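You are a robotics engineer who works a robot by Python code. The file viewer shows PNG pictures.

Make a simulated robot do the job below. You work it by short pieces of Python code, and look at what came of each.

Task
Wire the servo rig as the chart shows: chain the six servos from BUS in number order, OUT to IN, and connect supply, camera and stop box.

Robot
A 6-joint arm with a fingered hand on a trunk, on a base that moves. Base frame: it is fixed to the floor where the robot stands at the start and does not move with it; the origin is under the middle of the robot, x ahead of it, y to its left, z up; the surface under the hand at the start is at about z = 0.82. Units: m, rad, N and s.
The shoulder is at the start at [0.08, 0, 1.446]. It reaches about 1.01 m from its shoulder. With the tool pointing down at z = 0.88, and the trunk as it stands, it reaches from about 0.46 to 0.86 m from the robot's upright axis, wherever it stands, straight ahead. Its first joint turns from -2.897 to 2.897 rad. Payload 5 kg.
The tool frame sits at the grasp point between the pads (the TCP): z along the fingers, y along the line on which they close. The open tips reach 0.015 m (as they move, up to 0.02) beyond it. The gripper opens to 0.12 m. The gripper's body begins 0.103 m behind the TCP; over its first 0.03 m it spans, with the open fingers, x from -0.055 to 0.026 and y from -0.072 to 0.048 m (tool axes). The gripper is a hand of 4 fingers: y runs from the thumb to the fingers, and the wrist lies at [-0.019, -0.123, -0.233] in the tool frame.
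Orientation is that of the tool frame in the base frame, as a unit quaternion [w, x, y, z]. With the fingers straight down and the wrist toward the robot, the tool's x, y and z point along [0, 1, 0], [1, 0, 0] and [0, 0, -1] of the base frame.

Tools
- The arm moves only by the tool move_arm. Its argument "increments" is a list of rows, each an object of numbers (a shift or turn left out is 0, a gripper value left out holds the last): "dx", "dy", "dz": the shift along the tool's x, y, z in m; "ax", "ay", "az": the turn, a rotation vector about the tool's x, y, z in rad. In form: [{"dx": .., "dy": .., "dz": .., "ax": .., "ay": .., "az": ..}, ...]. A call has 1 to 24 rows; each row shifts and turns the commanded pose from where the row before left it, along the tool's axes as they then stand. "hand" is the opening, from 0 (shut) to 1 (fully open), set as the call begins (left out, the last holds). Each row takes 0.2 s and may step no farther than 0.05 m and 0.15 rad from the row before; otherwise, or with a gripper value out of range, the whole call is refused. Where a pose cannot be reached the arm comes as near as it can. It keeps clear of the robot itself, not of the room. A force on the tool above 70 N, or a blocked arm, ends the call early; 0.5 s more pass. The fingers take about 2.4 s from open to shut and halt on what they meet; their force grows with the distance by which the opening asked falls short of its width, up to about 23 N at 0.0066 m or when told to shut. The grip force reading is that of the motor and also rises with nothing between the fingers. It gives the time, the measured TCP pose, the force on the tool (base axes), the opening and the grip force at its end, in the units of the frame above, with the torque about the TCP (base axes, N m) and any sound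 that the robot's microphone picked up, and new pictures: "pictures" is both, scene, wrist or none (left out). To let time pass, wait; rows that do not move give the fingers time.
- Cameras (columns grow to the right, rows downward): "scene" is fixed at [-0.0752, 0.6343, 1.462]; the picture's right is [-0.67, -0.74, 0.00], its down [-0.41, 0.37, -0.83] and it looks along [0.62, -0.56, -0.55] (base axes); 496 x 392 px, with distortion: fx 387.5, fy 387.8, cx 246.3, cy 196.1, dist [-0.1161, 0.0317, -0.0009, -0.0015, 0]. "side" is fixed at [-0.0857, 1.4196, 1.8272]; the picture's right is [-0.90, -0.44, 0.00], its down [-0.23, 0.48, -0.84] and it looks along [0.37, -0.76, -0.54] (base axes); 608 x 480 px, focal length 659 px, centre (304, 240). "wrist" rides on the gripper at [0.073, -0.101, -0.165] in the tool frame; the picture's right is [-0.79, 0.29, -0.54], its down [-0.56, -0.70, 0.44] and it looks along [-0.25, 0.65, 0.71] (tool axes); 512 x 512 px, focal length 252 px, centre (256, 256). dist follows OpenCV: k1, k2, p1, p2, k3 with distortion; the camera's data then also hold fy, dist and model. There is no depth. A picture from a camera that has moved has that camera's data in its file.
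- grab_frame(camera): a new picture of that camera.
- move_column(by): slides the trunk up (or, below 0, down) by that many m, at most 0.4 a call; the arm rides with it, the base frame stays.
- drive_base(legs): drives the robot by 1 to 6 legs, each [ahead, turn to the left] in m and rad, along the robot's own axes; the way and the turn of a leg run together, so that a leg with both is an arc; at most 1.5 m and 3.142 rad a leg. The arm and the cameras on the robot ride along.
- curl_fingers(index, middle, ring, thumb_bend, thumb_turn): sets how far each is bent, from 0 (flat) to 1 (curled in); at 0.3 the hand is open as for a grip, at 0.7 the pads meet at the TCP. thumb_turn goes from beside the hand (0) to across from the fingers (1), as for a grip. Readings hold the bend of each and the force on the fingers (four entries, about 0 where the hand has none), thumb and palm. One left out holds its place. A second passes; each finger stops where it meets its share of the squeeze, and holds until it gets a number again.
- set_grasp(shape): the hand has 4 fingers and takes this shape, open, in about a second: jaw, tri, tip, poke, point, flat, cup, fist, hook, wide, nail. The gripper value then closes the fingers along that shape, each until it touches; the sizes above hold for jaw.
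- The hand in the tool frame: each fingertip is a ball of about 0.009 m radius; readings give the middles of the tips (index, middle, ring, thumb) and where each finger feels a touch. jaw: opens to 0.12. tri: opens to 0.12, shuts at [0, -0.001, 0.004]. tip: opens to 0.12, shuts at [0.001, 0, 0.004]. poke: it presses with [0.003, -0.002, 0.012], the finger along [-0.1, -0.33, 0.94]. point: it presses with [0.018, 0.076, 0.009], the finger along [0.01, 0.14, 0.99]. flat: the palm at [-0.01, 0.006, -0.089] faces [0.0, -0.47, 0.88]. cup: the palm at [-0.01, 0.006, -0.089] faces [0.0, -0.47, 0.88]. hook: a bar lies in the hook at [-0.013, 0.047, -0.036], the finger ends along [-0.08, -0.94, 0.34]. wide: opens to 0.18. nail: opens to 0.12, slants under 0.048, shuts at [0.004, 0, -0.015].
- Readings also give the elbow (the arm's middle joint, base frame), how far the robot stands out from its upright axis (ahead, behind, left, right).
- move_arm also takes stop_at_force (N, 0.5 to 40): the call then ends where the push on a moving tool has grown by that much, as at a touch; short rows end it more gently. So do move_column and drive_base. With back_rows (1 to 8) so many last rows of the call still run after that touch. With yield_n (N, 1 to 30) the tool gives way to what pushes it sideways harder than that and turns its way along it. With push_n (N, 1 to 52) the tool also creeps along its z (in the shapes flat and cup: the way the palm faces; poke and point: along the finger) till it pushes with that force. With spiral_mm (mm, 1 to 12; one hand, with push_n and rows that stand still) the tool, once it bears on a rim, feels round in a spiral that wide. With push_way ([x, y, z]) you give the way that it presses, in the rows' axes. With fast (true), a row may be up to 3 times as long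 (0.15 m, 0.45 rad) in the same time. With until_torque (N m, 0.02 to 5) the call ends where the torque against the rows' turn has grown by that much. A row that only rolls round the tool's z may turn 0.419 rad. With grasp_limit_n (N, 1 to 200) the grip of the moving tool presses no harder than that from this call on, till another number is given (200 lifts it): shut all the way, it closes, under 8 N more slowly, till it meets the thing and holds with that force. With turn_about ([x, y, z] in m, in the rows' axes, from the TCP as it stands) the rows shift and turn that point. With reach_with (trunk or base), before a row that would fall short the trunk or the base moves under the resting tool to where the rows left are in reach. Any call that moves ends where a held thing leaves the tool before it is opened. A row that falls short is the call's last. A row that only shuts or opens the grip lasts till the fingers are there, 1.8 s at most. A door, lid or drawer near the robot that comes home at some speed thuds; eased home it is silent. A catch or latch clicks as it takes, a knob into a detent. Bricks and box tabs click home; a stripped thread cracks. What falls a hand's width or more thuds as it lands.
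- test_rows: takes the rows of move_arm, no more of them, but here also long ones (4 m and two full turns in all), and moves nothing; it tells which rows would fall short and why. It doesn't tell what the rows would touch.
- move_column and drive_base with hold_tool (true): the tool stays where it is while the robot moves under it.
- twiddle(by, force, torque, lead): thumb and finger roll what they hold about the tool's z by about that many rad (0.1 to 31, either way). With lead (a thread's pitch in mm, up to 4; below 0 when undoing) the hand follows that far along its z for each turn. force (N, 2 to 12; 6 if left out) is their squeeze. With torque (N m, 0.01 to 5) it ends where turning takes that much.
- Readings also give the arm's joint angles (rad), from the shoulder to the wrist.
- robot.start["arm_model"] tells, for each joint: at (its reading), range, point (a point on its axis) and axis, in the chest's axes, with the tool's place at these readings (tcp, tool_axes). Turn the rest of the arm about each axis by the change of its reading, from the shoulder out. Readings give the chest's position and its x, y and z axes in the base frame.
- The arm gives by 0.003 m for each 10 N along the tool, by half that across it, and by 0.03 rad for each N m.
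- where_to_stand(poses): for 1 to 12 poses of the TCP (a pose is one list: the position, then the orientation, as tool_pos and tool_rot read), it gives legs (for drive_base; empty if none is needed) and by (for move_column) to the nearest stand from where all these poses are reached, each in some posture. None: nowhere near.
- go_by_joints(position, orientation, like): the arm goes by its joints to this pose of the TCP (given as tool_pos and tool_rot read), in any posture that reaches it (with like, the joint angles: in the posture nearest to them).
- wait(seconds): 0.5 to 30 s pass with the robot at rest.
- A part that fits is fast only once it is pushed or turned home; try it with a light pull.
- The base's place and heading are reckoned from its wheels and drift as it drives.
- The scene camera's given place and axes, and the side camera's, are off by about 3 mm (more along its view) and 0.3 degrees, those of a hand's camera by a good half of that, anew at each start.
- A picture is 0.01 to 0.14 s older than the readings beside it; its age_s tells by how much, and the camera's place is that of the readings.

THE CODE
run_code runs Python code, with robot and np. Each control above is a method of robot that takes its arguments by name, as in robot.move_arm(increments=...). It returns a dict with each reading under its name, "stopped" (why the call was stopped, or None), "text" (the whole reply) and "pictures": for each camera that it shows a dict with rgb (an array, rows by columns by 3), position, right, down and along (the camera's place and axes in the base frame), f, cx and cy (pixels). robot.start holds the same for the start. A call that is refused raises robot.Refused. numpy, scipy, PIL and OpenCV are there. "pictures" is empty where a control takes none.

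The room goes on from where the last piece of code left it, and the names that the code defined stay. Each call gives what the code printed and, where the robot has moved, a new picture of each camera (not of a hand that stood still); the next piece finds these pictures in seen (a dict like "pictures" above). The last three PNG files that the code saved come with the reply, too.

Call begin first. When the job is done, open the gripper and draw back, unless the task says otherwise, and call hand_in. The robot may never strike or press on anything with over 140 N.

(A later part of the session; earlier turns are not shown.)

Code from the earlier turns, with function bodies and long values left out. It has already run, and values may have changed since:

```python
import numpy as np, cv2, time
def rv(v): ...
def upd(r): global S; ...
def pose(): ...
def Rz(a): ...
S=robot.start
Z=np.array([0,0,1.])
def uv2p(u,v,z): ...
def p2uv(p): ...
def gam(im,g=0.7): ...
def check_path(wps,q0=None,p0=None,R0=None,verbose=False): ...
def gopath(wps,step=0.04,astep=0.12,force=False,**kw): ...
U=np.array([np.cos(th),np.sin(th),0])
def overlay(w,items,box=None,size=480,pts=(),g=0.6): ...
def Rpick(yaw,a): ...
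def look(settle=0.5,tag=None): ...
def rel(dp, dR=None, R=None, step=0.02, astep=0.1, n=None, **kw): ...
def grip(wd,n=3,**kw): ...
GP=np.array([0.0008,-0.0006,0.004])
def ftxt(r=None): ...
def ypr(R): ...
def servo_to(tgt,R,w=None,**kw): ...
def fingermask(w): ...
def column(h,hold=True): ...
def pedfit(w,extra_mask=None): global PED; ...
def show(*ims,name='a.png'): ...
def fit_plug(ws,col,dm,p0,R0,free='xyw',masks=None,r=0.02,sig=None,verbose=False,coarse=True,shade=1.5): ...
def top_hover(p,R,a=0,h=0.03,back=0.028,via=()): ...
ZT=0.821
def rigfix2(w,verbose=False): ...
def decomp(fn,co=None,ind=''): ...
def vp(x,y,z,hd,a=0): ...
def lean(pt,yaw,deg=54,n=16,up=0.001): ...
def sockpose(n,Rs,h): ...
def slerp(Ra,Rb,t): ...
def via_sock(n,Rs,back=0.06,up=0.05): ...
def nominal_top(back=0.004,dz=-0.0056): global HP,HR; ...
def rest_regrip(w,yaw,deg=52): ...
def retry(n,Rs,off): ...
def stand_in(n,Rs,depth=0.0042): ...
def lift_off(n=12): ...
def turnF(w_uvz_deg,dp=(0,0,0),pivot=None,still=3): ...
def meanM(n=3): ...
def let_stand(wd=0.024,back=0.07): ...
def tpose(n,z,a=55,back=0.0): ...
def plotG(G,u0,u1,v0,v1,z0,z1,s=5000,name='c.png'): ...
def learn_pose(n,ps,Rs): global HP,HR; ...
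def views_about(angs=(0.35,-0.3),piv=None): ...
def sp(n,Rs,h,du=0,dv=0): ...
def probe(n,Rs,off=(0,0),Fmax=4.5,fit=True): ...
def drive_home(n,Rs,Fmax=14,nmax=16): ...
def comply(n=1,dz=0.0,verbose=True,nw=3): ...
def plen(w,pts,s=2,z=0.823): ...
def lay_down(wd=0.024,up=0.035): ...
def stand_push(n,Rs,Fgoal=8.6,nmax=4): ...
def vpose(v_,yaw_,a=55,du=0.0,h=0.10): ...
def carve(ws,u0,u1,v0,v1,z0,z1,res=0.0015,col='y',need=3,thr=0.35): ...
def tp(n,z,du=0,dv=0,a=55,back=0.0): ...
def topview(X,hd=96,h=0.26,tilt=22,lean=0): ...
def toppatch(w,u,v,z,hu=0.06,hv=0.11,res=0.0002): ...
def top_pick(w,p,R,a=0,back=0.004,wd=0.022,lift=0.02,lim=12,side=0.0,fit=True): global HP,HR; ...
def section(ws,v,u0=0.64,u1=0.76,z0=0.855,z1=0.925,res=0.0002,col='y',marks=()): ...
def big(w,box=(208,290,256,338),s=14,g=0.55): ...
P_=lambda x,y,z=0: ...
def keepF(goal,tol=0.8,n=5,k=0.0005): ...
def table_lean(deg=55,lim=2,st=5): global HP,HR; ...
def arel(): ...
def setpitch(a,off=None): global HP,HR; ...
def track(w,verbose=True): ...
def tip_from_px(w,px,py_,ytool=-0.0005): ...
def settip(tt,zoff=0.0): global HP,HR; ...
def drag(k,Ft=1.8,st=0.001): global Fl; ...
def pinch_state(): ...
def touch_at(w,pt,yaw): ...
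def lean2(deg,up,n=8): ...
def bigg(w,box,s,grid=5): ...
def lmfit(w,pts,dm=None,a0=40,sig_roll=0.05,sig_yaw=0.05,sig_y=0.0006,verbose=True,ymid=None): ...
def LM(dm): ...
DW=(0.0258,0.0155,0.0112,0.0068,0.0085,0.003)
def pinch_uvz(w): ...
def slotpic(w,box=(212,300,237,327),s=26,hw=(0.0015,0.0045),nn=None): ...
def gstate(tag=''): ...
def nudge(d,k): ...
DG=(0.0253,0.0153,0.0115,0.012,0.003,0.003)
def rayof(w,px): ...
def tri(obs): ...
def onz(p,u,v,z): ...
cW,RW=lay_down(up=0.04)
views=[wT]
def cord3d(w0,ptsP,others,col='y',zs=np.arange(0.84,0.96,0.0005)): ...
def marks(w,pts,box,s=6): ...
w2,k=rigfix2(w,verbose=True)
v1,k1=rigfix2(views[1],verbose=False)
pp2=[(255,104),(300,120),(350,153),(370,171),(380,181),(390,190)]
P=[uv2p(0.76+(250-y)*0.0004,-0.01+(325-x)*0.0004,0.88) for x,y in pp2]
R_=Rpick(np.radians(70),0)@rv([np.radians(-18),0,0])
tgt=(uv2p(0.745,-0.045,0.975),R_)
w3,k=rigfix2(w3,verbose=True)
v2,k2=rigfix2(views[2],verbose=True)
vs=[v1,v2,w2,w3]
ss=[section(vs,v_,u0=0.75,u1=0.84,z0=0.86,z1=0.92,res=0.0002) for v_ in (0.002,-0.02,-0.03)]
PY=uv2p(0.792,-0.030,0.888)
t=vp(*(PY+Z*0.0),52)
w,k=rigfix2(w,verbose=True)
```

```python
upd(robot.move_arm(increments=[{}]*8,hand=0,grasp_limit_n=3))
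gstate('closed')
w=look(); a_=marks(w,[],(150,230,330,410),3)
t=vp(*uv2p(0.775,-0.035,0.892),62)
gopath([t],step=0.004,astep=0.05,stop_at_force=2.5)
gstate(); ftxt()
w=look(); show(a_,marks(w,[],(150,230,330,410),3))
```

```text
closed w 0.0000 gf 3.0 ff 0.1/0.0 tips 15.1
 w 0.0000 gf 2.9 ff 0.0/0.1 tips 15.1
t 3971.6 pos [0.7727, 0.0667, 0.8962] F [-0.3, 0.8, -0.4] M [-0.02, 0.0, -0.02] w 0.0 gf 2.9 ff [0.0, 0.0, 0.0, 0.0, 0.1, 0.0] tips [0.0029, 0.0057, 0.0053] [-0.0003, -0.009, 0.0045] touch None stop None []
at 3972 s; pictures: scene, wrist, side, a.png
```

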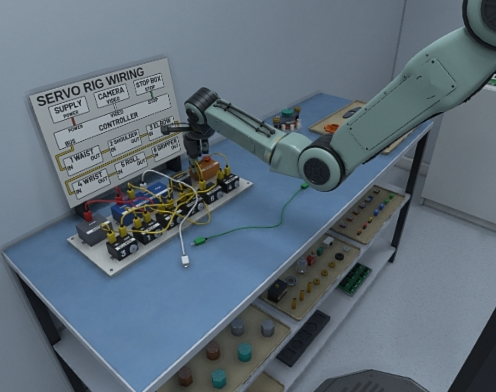

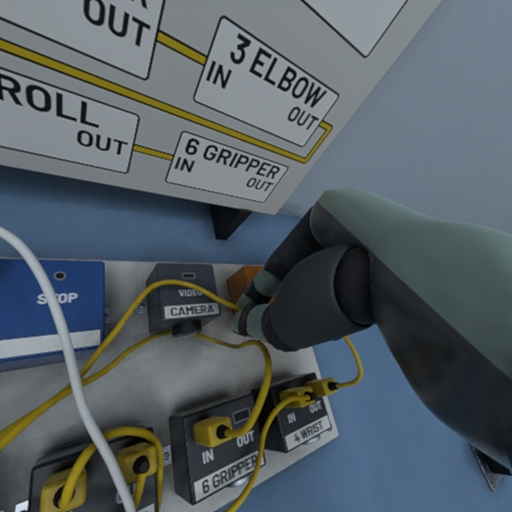

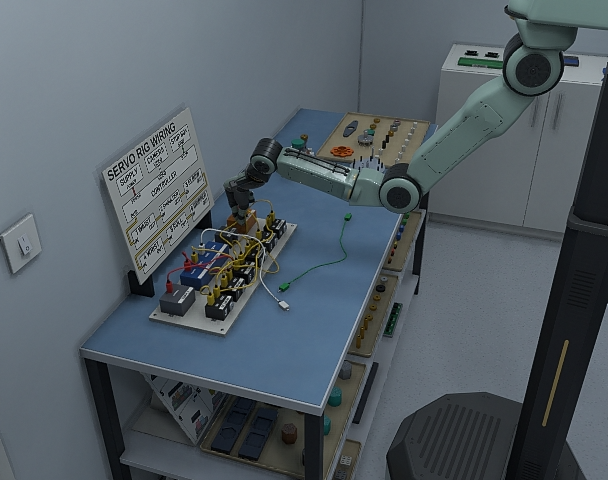

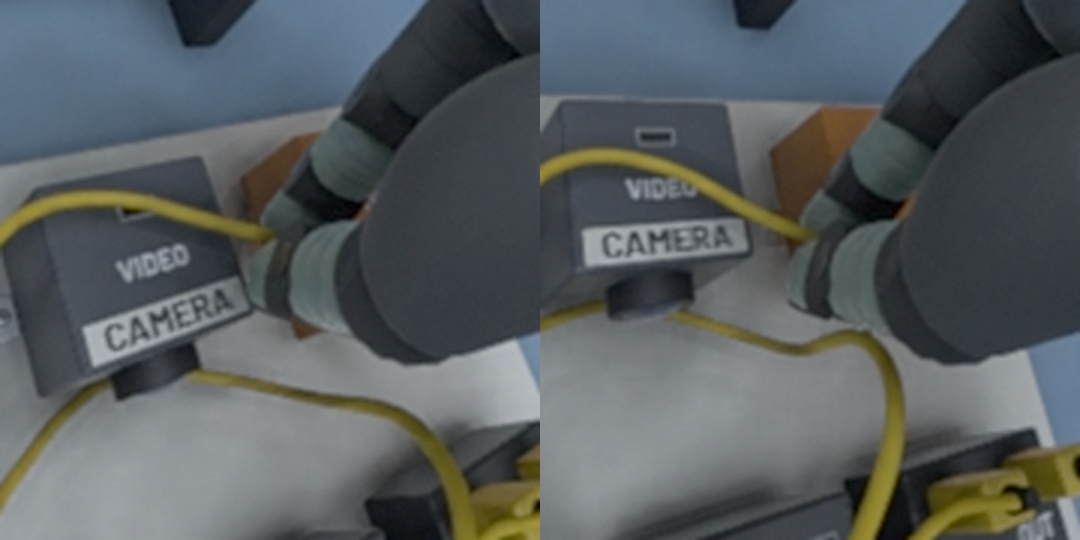

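```python
t=vp(*uv2p(0.752,-0.05,0.89),85)
gopath([t],step=0.004,astep=0.05,stop_at_force=2.5)
gstate(); ftxt()
w=look(); show(marks(w,[],(0,200,400,512),3))
```

```text
w 0.0000 gf 2.9 ff 0.1/0.0 tips 15.3
t 3974.3 pos [0.7525, 0.0467, 0.8939] F [-0.1, -0.9, -0.3] M [-0.02, -0.04, 0.03] w 0.0 gf 2.9 ff [0.1, 0.0, 0.0, 0.0, 0.0, 0.0] tips [0.0029, 0.0057, 0.0053] [-0.0002, -0.0092, 0.0043] touch None stop None []
at 3975 s; pictures: scene, wrist, side, a.png
```

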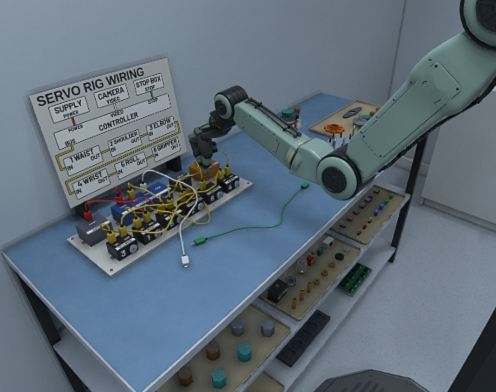

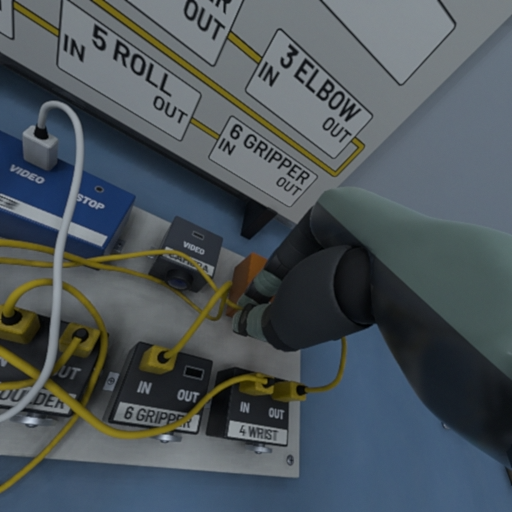

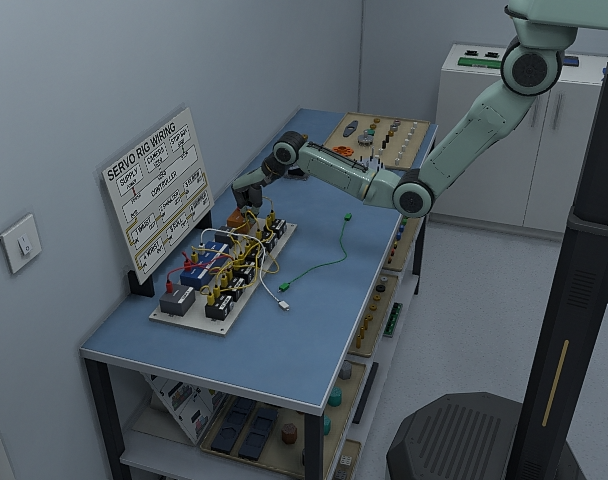

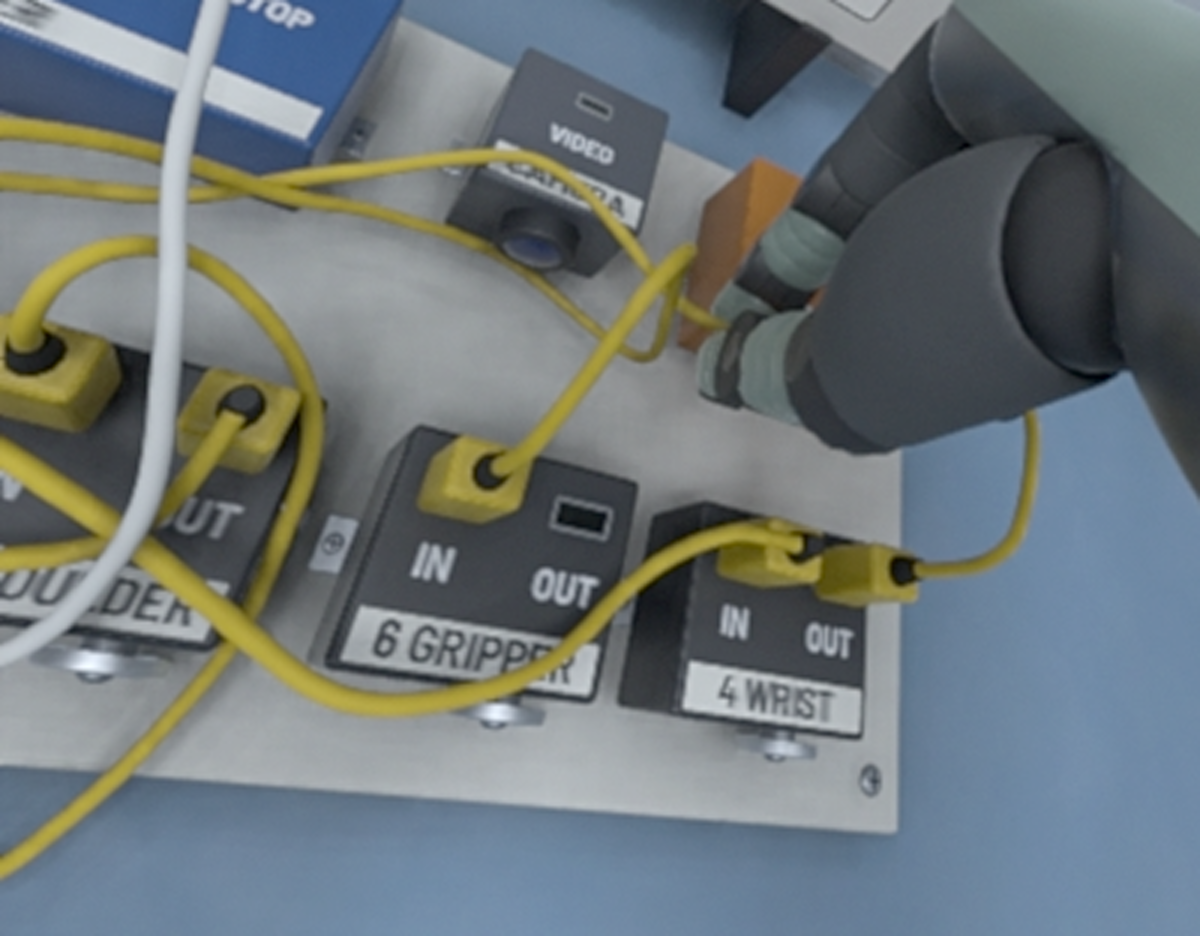

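```python
t=vp(*uv2p(0.746,-0.052,0.868),90)
gopath([t],step=0.003,astep=0.05,stop_at_force=2.5)
gstate(); ftxt()
w=look(); show(marks(w,[],(0,200,400,512),3))
```

```text
w 0.0000 gf 3.2 ff 0.0/0.0 tips 15.3
t 3977.0 pos [0.7462, 0.0454, 0.8697] F [0.4, -1.0, -1.0] M [-0.03, 0.03, -0.01] w 0.0 gf 3.2 ff [0.0, 0.0, 0.0, 0.1, 0.0, 0.0] tips [0.0029, 0.0057, 0.0053] [-0.0002, -0.0092, 0.0043] touch None stop None []
at 3978 s; pictures: scene, wrist, side, a.png
```

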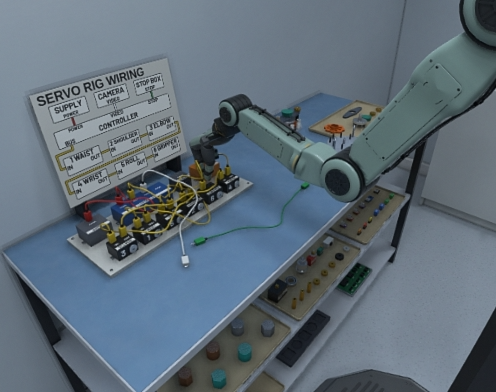

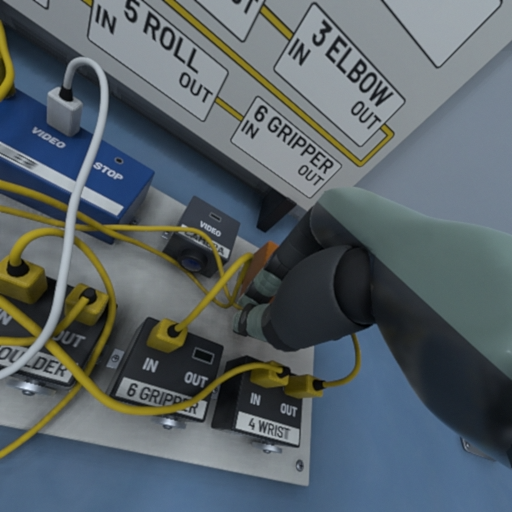

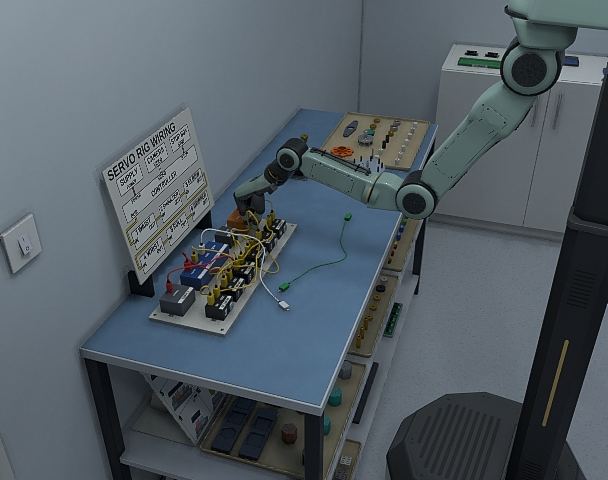

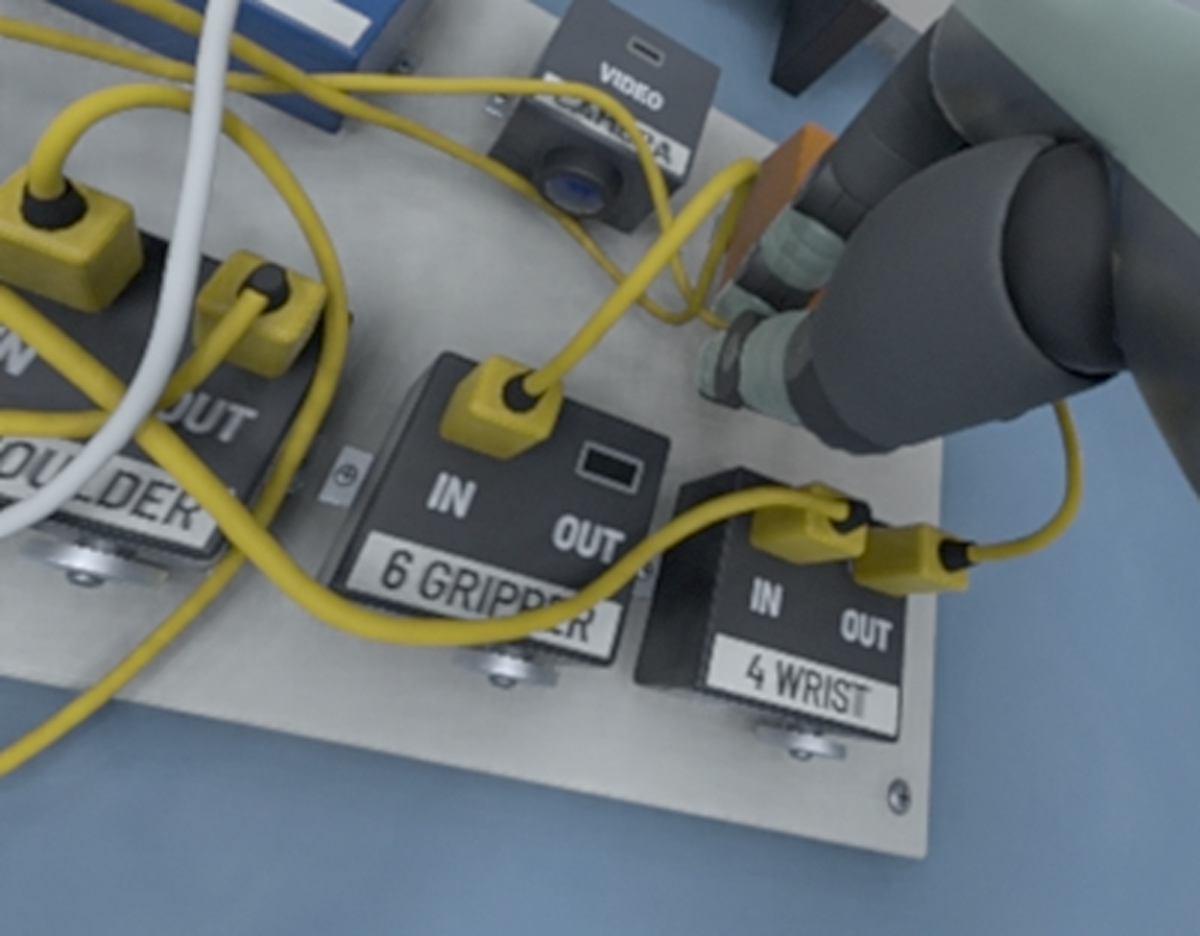

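```python
t=vp(*uv2p(0.742,-0.062,0.857),92)
gopath([t],step=0.003,astep=0.05,stop_at_force=2.5)
gstate(); ftxt()
w=look(); show(marks(w,[],(0,150,400,450),3))
```

```text
w 0.0000 gf 3.0 ff 0.2/0.0 tips 15.3
t 3978.9 pos [0.7449, 0.0339, 0.8634] F [0.5, 0.3, 0.4] M [0.01, 0.01, 0.0] w 0.0 gf 3.0 ff [0.2, 0.0, 0.1, 0.0, 0.0, 0.0] tips [0.0029, 0.0057, 0.0053] [-0.0002, -0.0092, 0.0043] touch None stop None []
at 3979 s; pictures: scene, wrist, side, a.png
```

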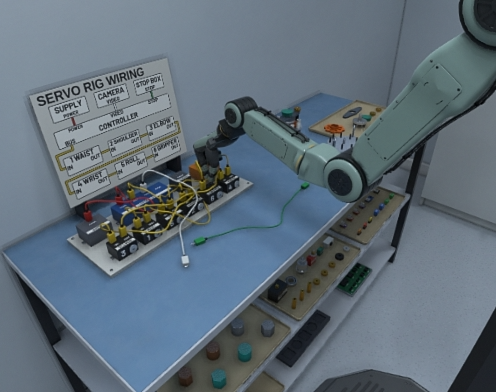

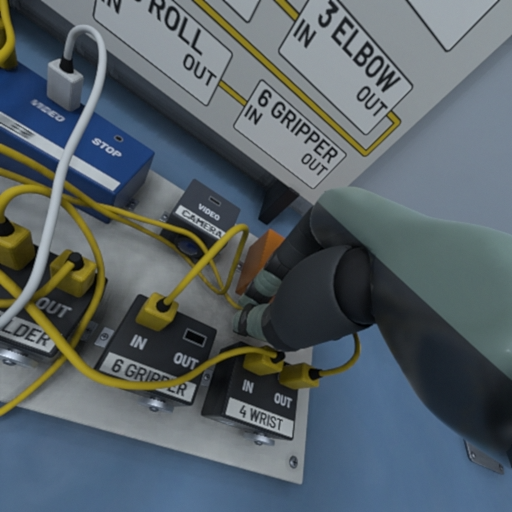

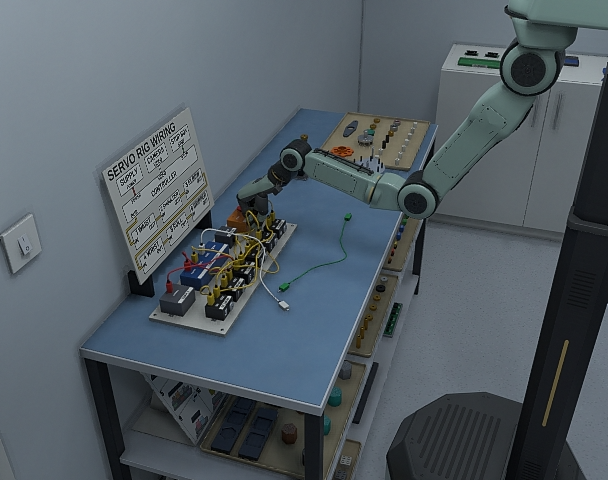

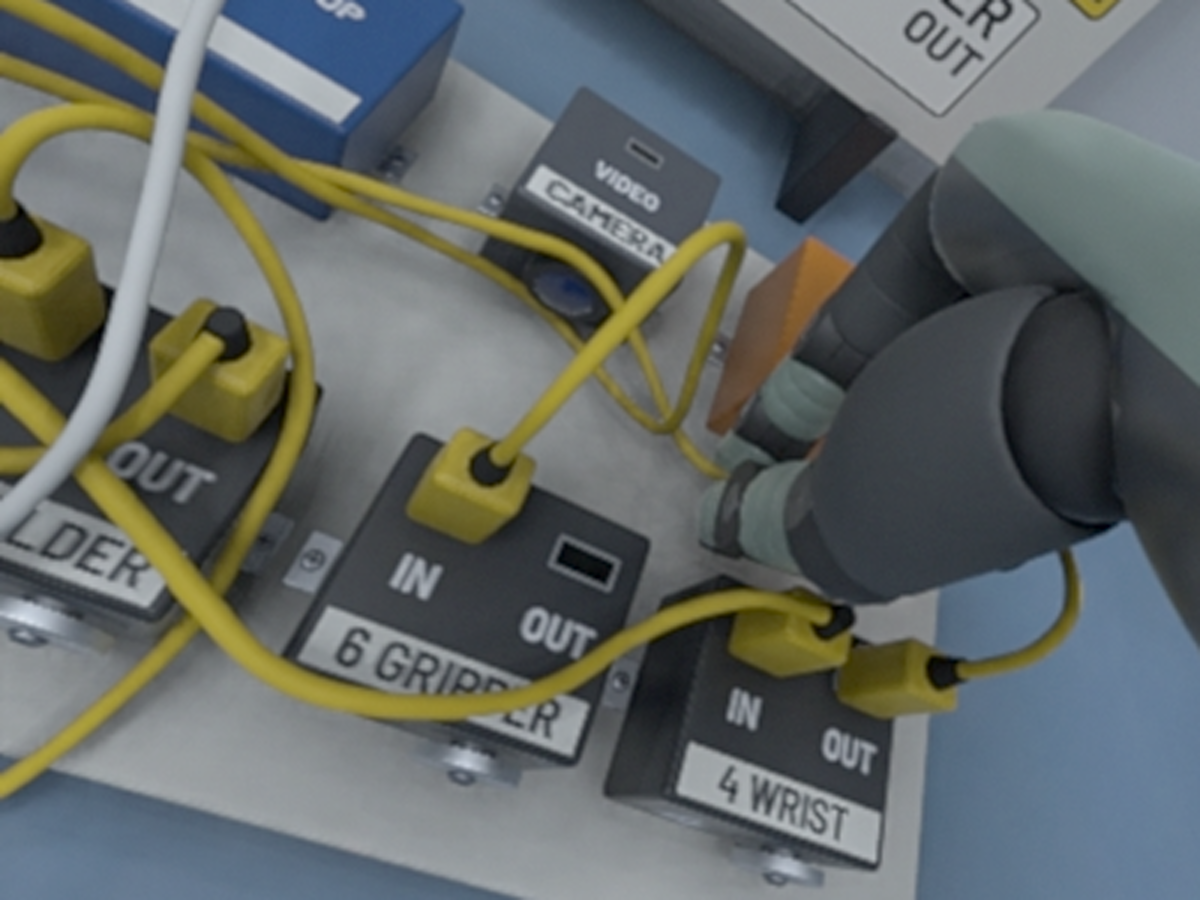

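```python
grip(0.012,5)
gstate(); w=look(); a_=marks(w,[],(100,170,340,410),2)
gopath([vp(*uv2p(0.748,-0.060,0.868),92)],step=0.002,stop_at_force=2.5)
w=look(); b_=marks(w,[],(100,170,340,410),2); ftxt()
show(a_,b_)
```

```text
w 0.0106 gf 0.1 ff 20.9/9.1 tips 26.6 idx [ 2.2 14.2 -8. ] thb [ -1.1 -10.7  -0.2] sep 51.8
STOPPED stopped in row 3: the force on the tool changed by as much as was asked; the commanded pose now lies on the row's line, as far along as the tool got
Traceback (most recent call last):
  File "code453", line 3, in <module>
    gopath([vp(*uv2p(0.748,-0.060,0.868),92)],step=0.002,stop_at_force=2.5)
    ~~~~~~^^^^^^^^^^^^^^^^^^^^^^^^^^^^^^^^^^^^^^^^^^^^^^^^^^^^^^^^^^^^^^^^^
RuntimeError: stopped
at 3983 s; pictures: scene, wrist, side
```

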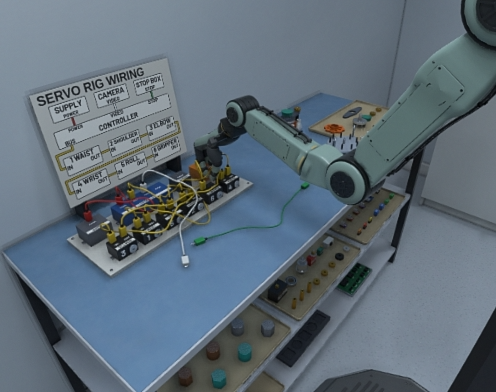

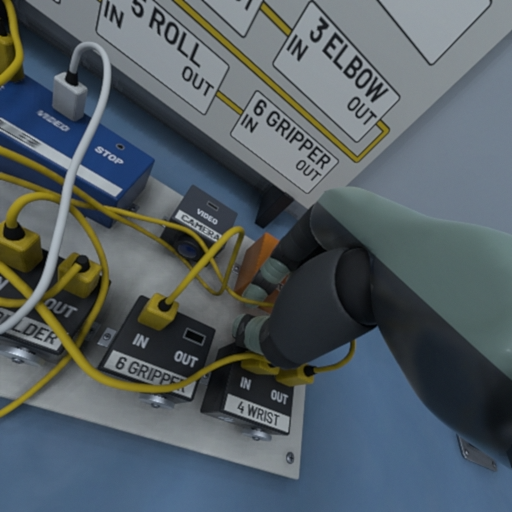

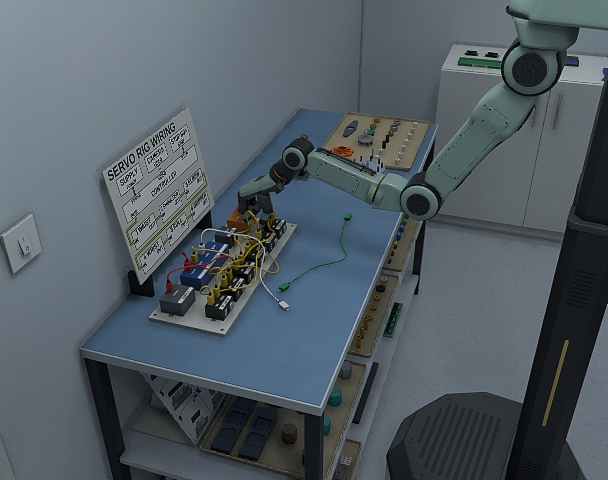

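```python
w=look(); ftxt(); gstate()
p,R=pose(); print(p2uv(p+R@GP))
to=S[[k for k in S if 'touch' in k][0]]
if to:
    for t_ in to:
        if t_: print(p2uv(p+R@np.array(t_)))
```

```text
t 3983.6 pos [0.742, 0.0368, 0.869] F [-10.37, 0.62, 7.75] M [0.0, -0.13, -0.07] w 0.0113 gf 0.2 ff [25.0, 0.1, 0.0, 0.1, 15.4, 0.0] tips [0.0021, 0.0145, 0.0052] [0.0001, -0.0138, 0.0033] touch [[0.0022, 0.0276, -0.0008], None, None, [-0.0005, -0.023, 0.004]] stop None []
 w 0.0113 gf 0.2 ff 25.0/15.4 tips 28.4 idx [ 0.1 13.1 -6. ] thb [-0.6 -9.2  0.7] sep 50.9
[ 0.74   -0.0598  0.865 ]
[ 0.7681 -0.0611  0.8702]
[ 0.7176 -0.059   0.8646]
at 3984 s; pictures: scene, wrist, side
```

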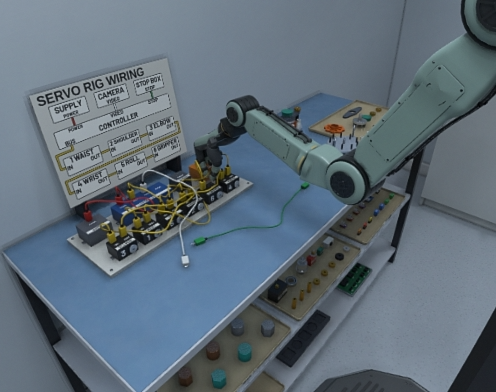

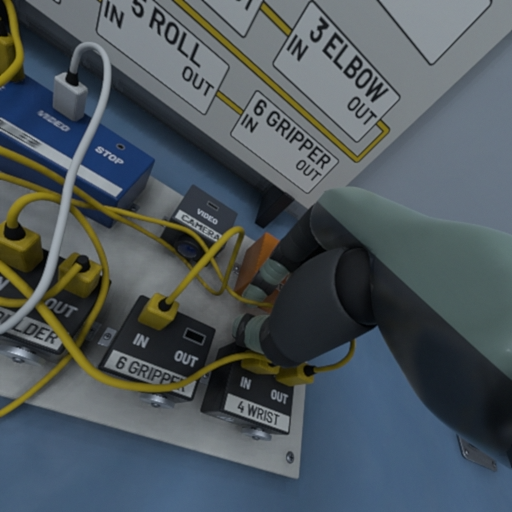

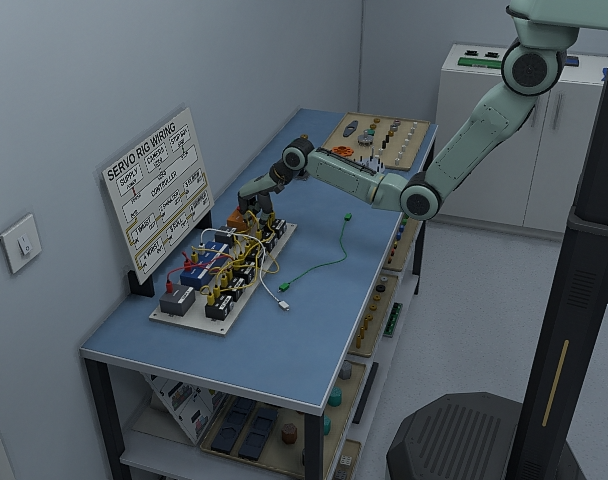

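```python
grip(0.0055,5); ftxt(); gstate()
p,R=pose(); print(p2uv(p+R@GP))
w=look(); a_=marks(w,[],(100,170,340,410),2); show(a_)
```

```text
t 3989.6 pos [0.745, 0.0359, 0.868] F [-1.17, -0.34, 3.19] M [0.0, -0.01, -0.04] w 0.0107 gf 2.7 ff [2.9, 0.1, 0.0, 0.0, 0.2, 0.0] tips [0.0034, 0.0081, 0.0035] [-0.0003, -0.0122, 0.0022] touch [[0.0042, 0.0242, -0.0043], None, None, None] stop None []
 w 0.0107 gf 2.7 ff 2.9/0.2 tips 20.7
[ 0.7428 -0.0611  0.864 ]
at 3990 s; pictures: scene, wrist, side, a.png
```

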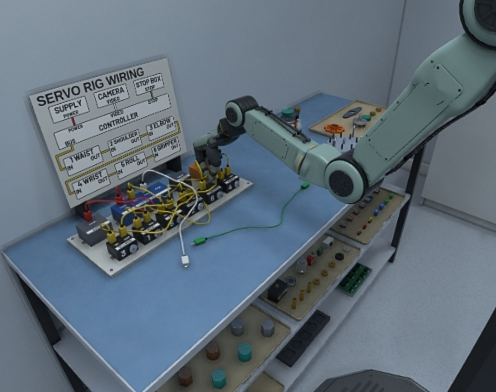

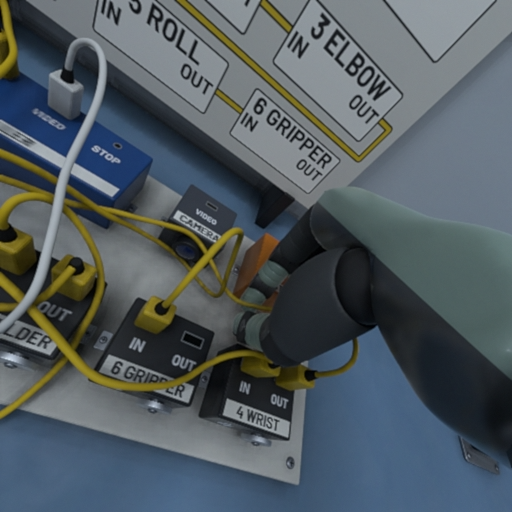

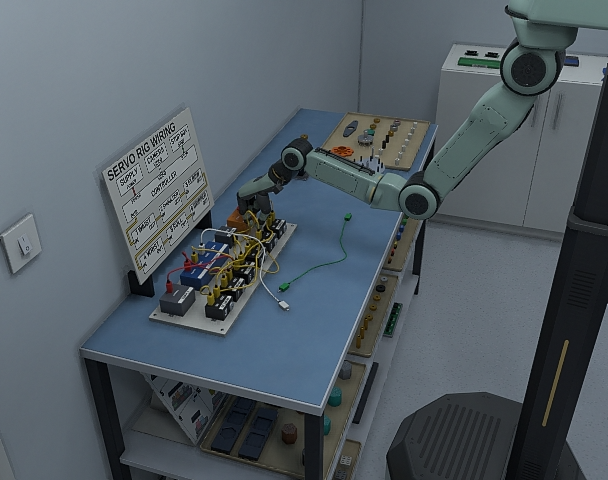

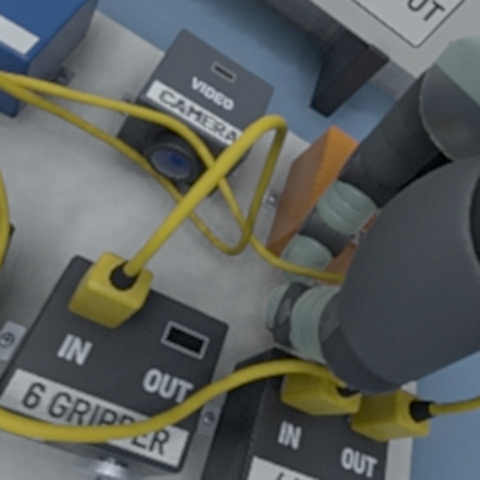

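```python
rel(Z*0.014-U*0.001,step=0.002)
ftxt()
grip(0.011,5); gstate()
w=look(); a_=marks(w,[],(100,170,340,410),2); ftxt()
show(a_)
```

```text
t 3992.2 pos [0.7443, 0.034, 0.8809] F [1.2, 0.4, -0.4] M [-0.03, 0.0, 0.01] w 0.0073 gf 0.0 ff [0.0, 0.0, 0.0, 0.0, 0.0, 0.0] tips [0.0018, 0.0122, 0.0054] [0.0002, -0.0123, 0.0031] touch None stop None []
 w 0.0123 gf 0.0 ff 0.1/0.0 tips 30.7
t 3994.0 pos [0.7443, 0.034, 0.8808] F [0.14, 0.01, 0.23] M [-0.01, -0.02, -0.03] w 0.0123 gf 0.1 ff [0.0, 0.0, 0.0, 0.0, 0.1, 0.1] tips [0.0023, 0.0152, 0.0054] [-0.0003, -0.0153, 0.0031] touch None stop None []
at 3994 s; pictures: scene, wrist, side, a.png
```

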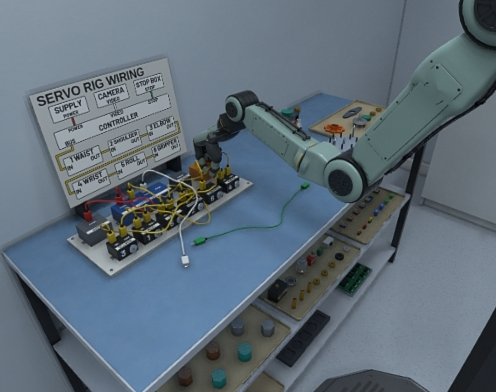

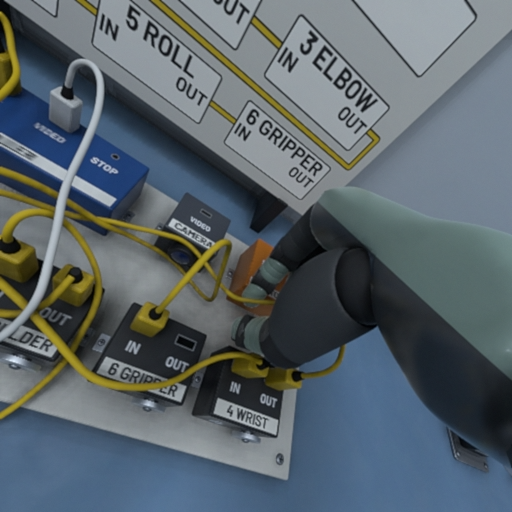

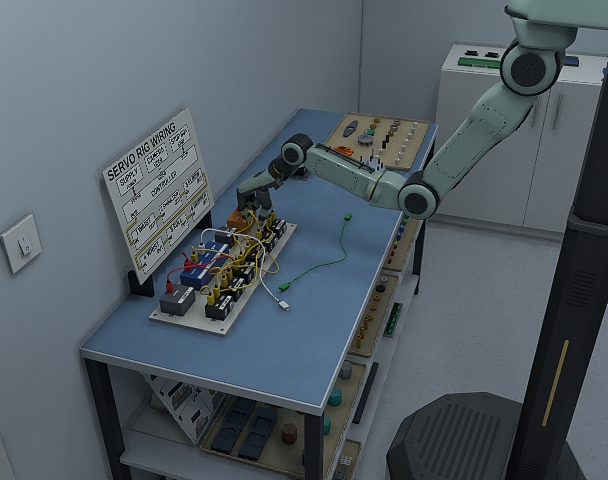

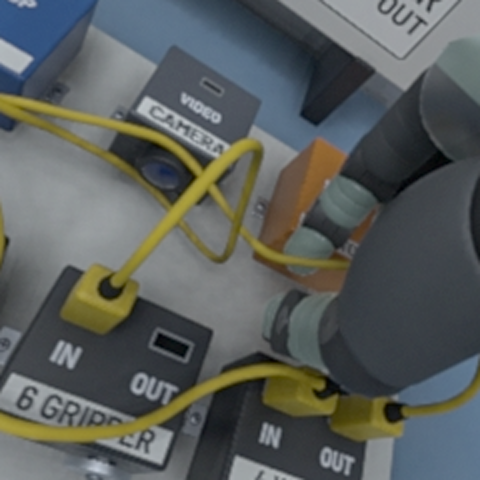

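```python
ims=[]
for d in (Z*0.006+U*0.002, U*0.008+Z*0.002, U*0.006+Z*0.008, Z*0.012):
    rel(d,step=0.002,stop_at_force=2.5)
    w=look(); ims.append(marks(w,[],(130,190,310,370),2)); gstate()
show(*ims)
```

```text
w 0.0123 gf 0.0 ff 0.0/0.1 tips 30.7
 w 0.0123 gf 0.1 ff 0.0/0.0 tips 30.7
 w 0.0123 gf 0.1 ff 0.0/0.1 tips 30.7
 w 0.0123 gf 0.0 ff 0.0/0.0 tips 30.7
at 4002 s; pictures: scene, wrist, side, a.png
```

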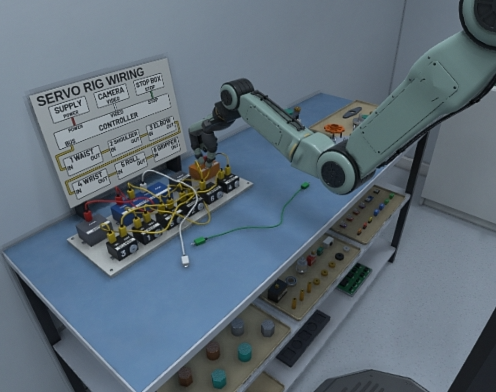

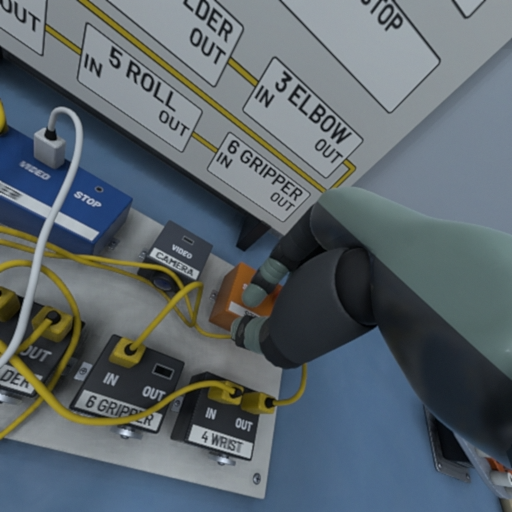

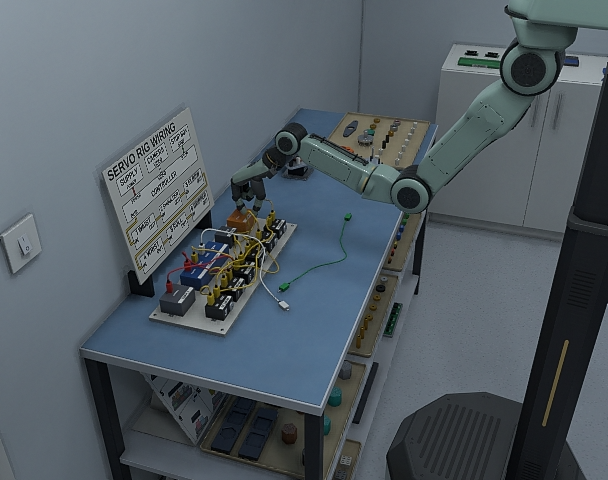

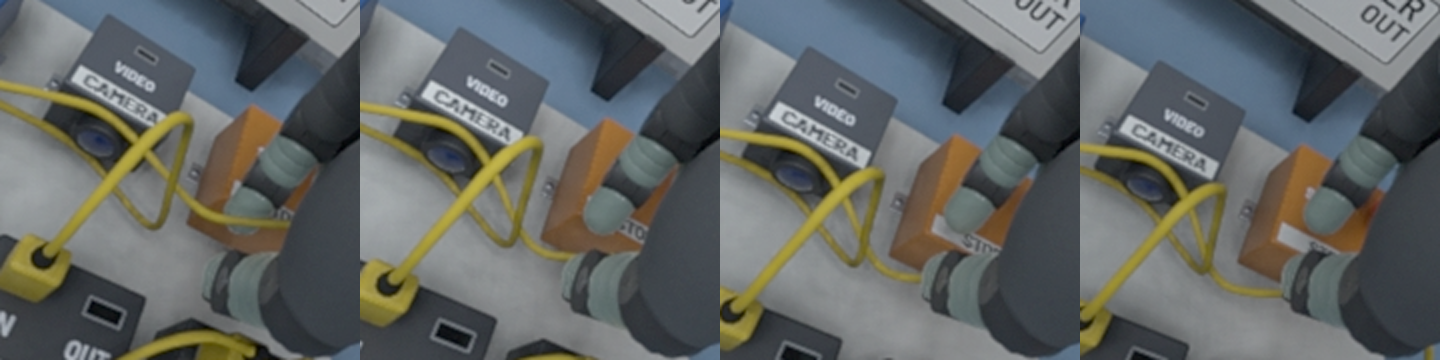

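```python
rel(Z*0.07,step=0.015)
column(0.05)
gopath([vp(0.66,0.10,1.0,100),vp(0.56,0.17,0.93,90),vp(0.552,0.185,0.875,80)],step=0.03)
w=look()
pG,RG,c=fit_plug([w],'g',DG,np.array([0.557,0.216,ZT+0.00575]),Rz(np.radians(78)),masks=[fingermask(w)])
print(pG,ypr(RG),c)
PED=(pG,RG); PEDCOL='g'
show(overlay(w,[(pG,RG,DG)],size=400),gam(w['rgb']))
decomp(pedfit)
```

```text
[0.5574 0.2163 0.8267] [80.6676 -0.      0.    ] 27.776948775337885
def pedfit (w, extra_mask=None)
  if((COL!=PEDCOL))FALSE>L264; >L284; L264: L284: mk=fingermask(w); _=fit_plug([w],PEDCOL,DY,PED[0],PED[1],masks=[mk],coarse=False); p=_0; R=_1; c=_2; print('ped',p,ypr(R)[0].round(1),('moved %.1f mm'%(np.linalg.norm((p-PED[0]))*1000)),('cost %.0f'%c)); PED=(p,R); return None;
at 4009 s; pictures: scene, wrist, side, a.png
```

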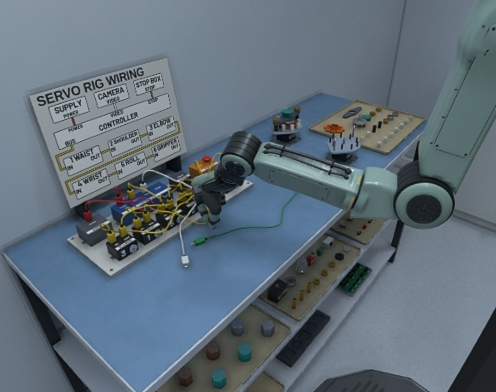

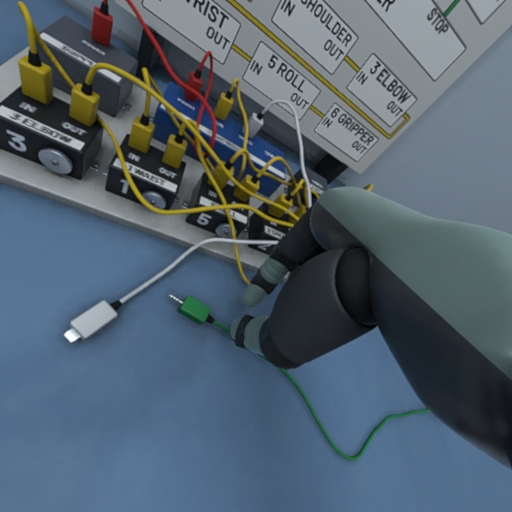

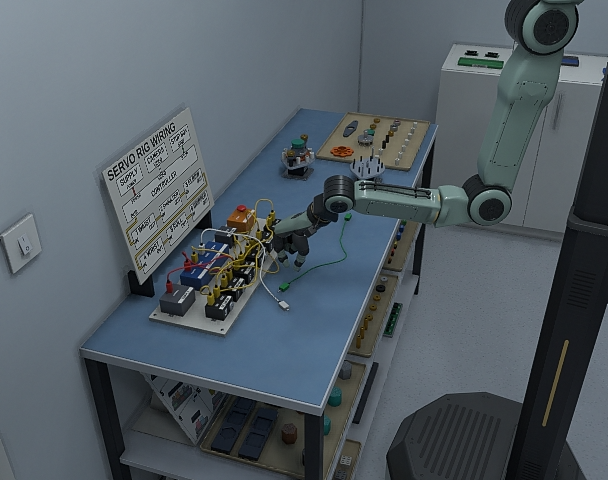

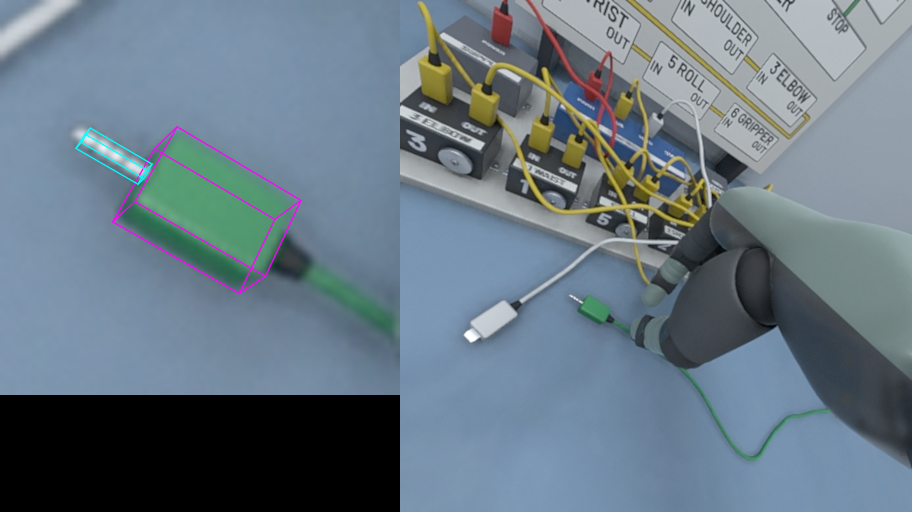

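```python
pW,RW,c=fit_plug([w],'w',DW,cW,RW,masks=[fingermask(w)])
print(pW,ypr(RW),c)
grip(0.022,3)
w,p1,R1,im=top_hover(pW,RW,via=[vp(0.54,0.22,0.90,110),vp(0.53,0.27,0.89,150)])
show(im,gam(w['rgb']))
```

```text
[0.5229 0.2855 0.8265] [152.073   -0.0584  -0.1772] 88.40338156527172
plug [0.5236 0.2862 0.8265] [150.3  -0.1  -0.2] moved 1.0 cost 128
at 4013 s; pictures: scene, wrist, side, a.png
```

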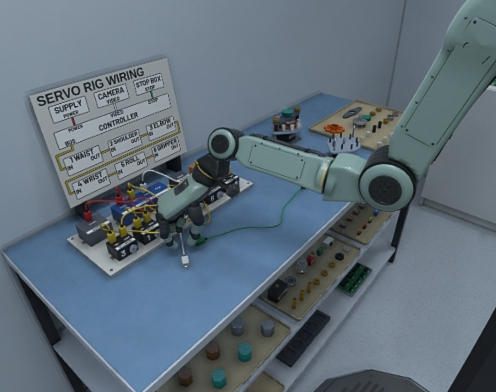

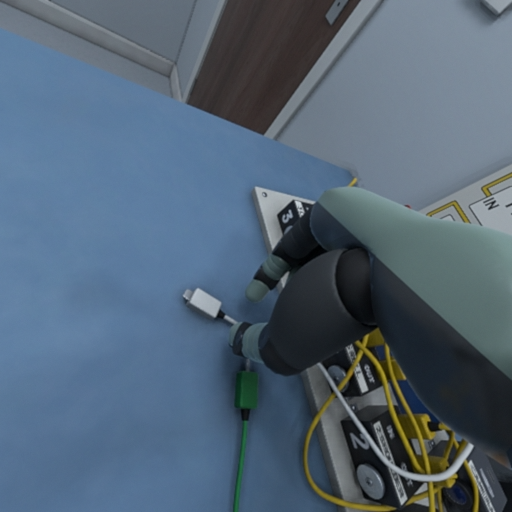

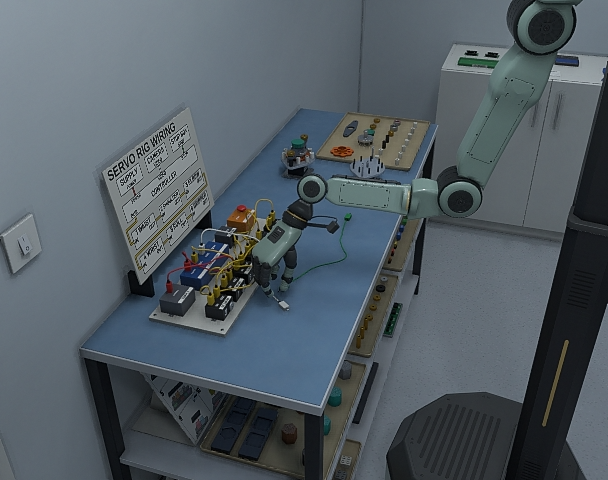

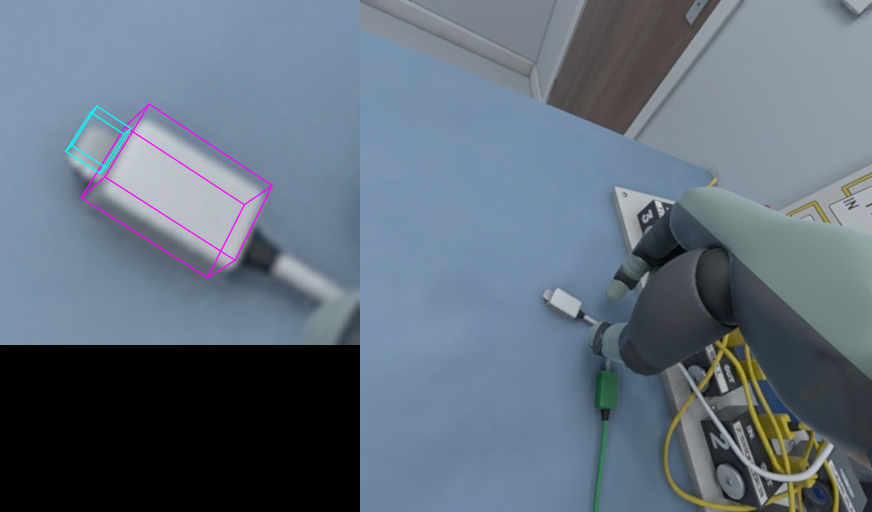

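```python
R1=Rz(np.radians(150.5)); p1=p1+R1[:,1]*0.0005
w,im=top_pick(w,p1,R1,back=0.003,fit=False,lift=0.025,lim=11)
gstate()
show(im,bigg(w,(215,285,275,345),7))
```

```text
plug centre from pinch [ 1.5  1.2 -6.4] pinch height 11.9 ff [1.8, 0.0, 0.1, 0.0, 0.0, 0.0]
t 4026.0 pos [0.5262, 0.2845, 0.8603] F [-0.04, 0.05, -0.09] M [0.03, 0.01, -0.02] w 0.0092 gf 11.4 ff [10.6, 0.0, 0.0, 0.1, 10.5, 0.0] tips [0.0022, 0.0127, 0.0046] [0.0003, -0.0168, 0.003] touch [[0.0017, 0.0073, 0.0053], None, None, [0.0007, -0.0085, 0.0034]] stop None []
 w 0.0092 gf 11.4 ff 10.6/10.5 tips 29.6 idx [-0.5 -5.4  0.7] thb [0.4 8.3 0.4] sep 15.9
at 4026 s; pictures: scene, wrist, side, a.png
```

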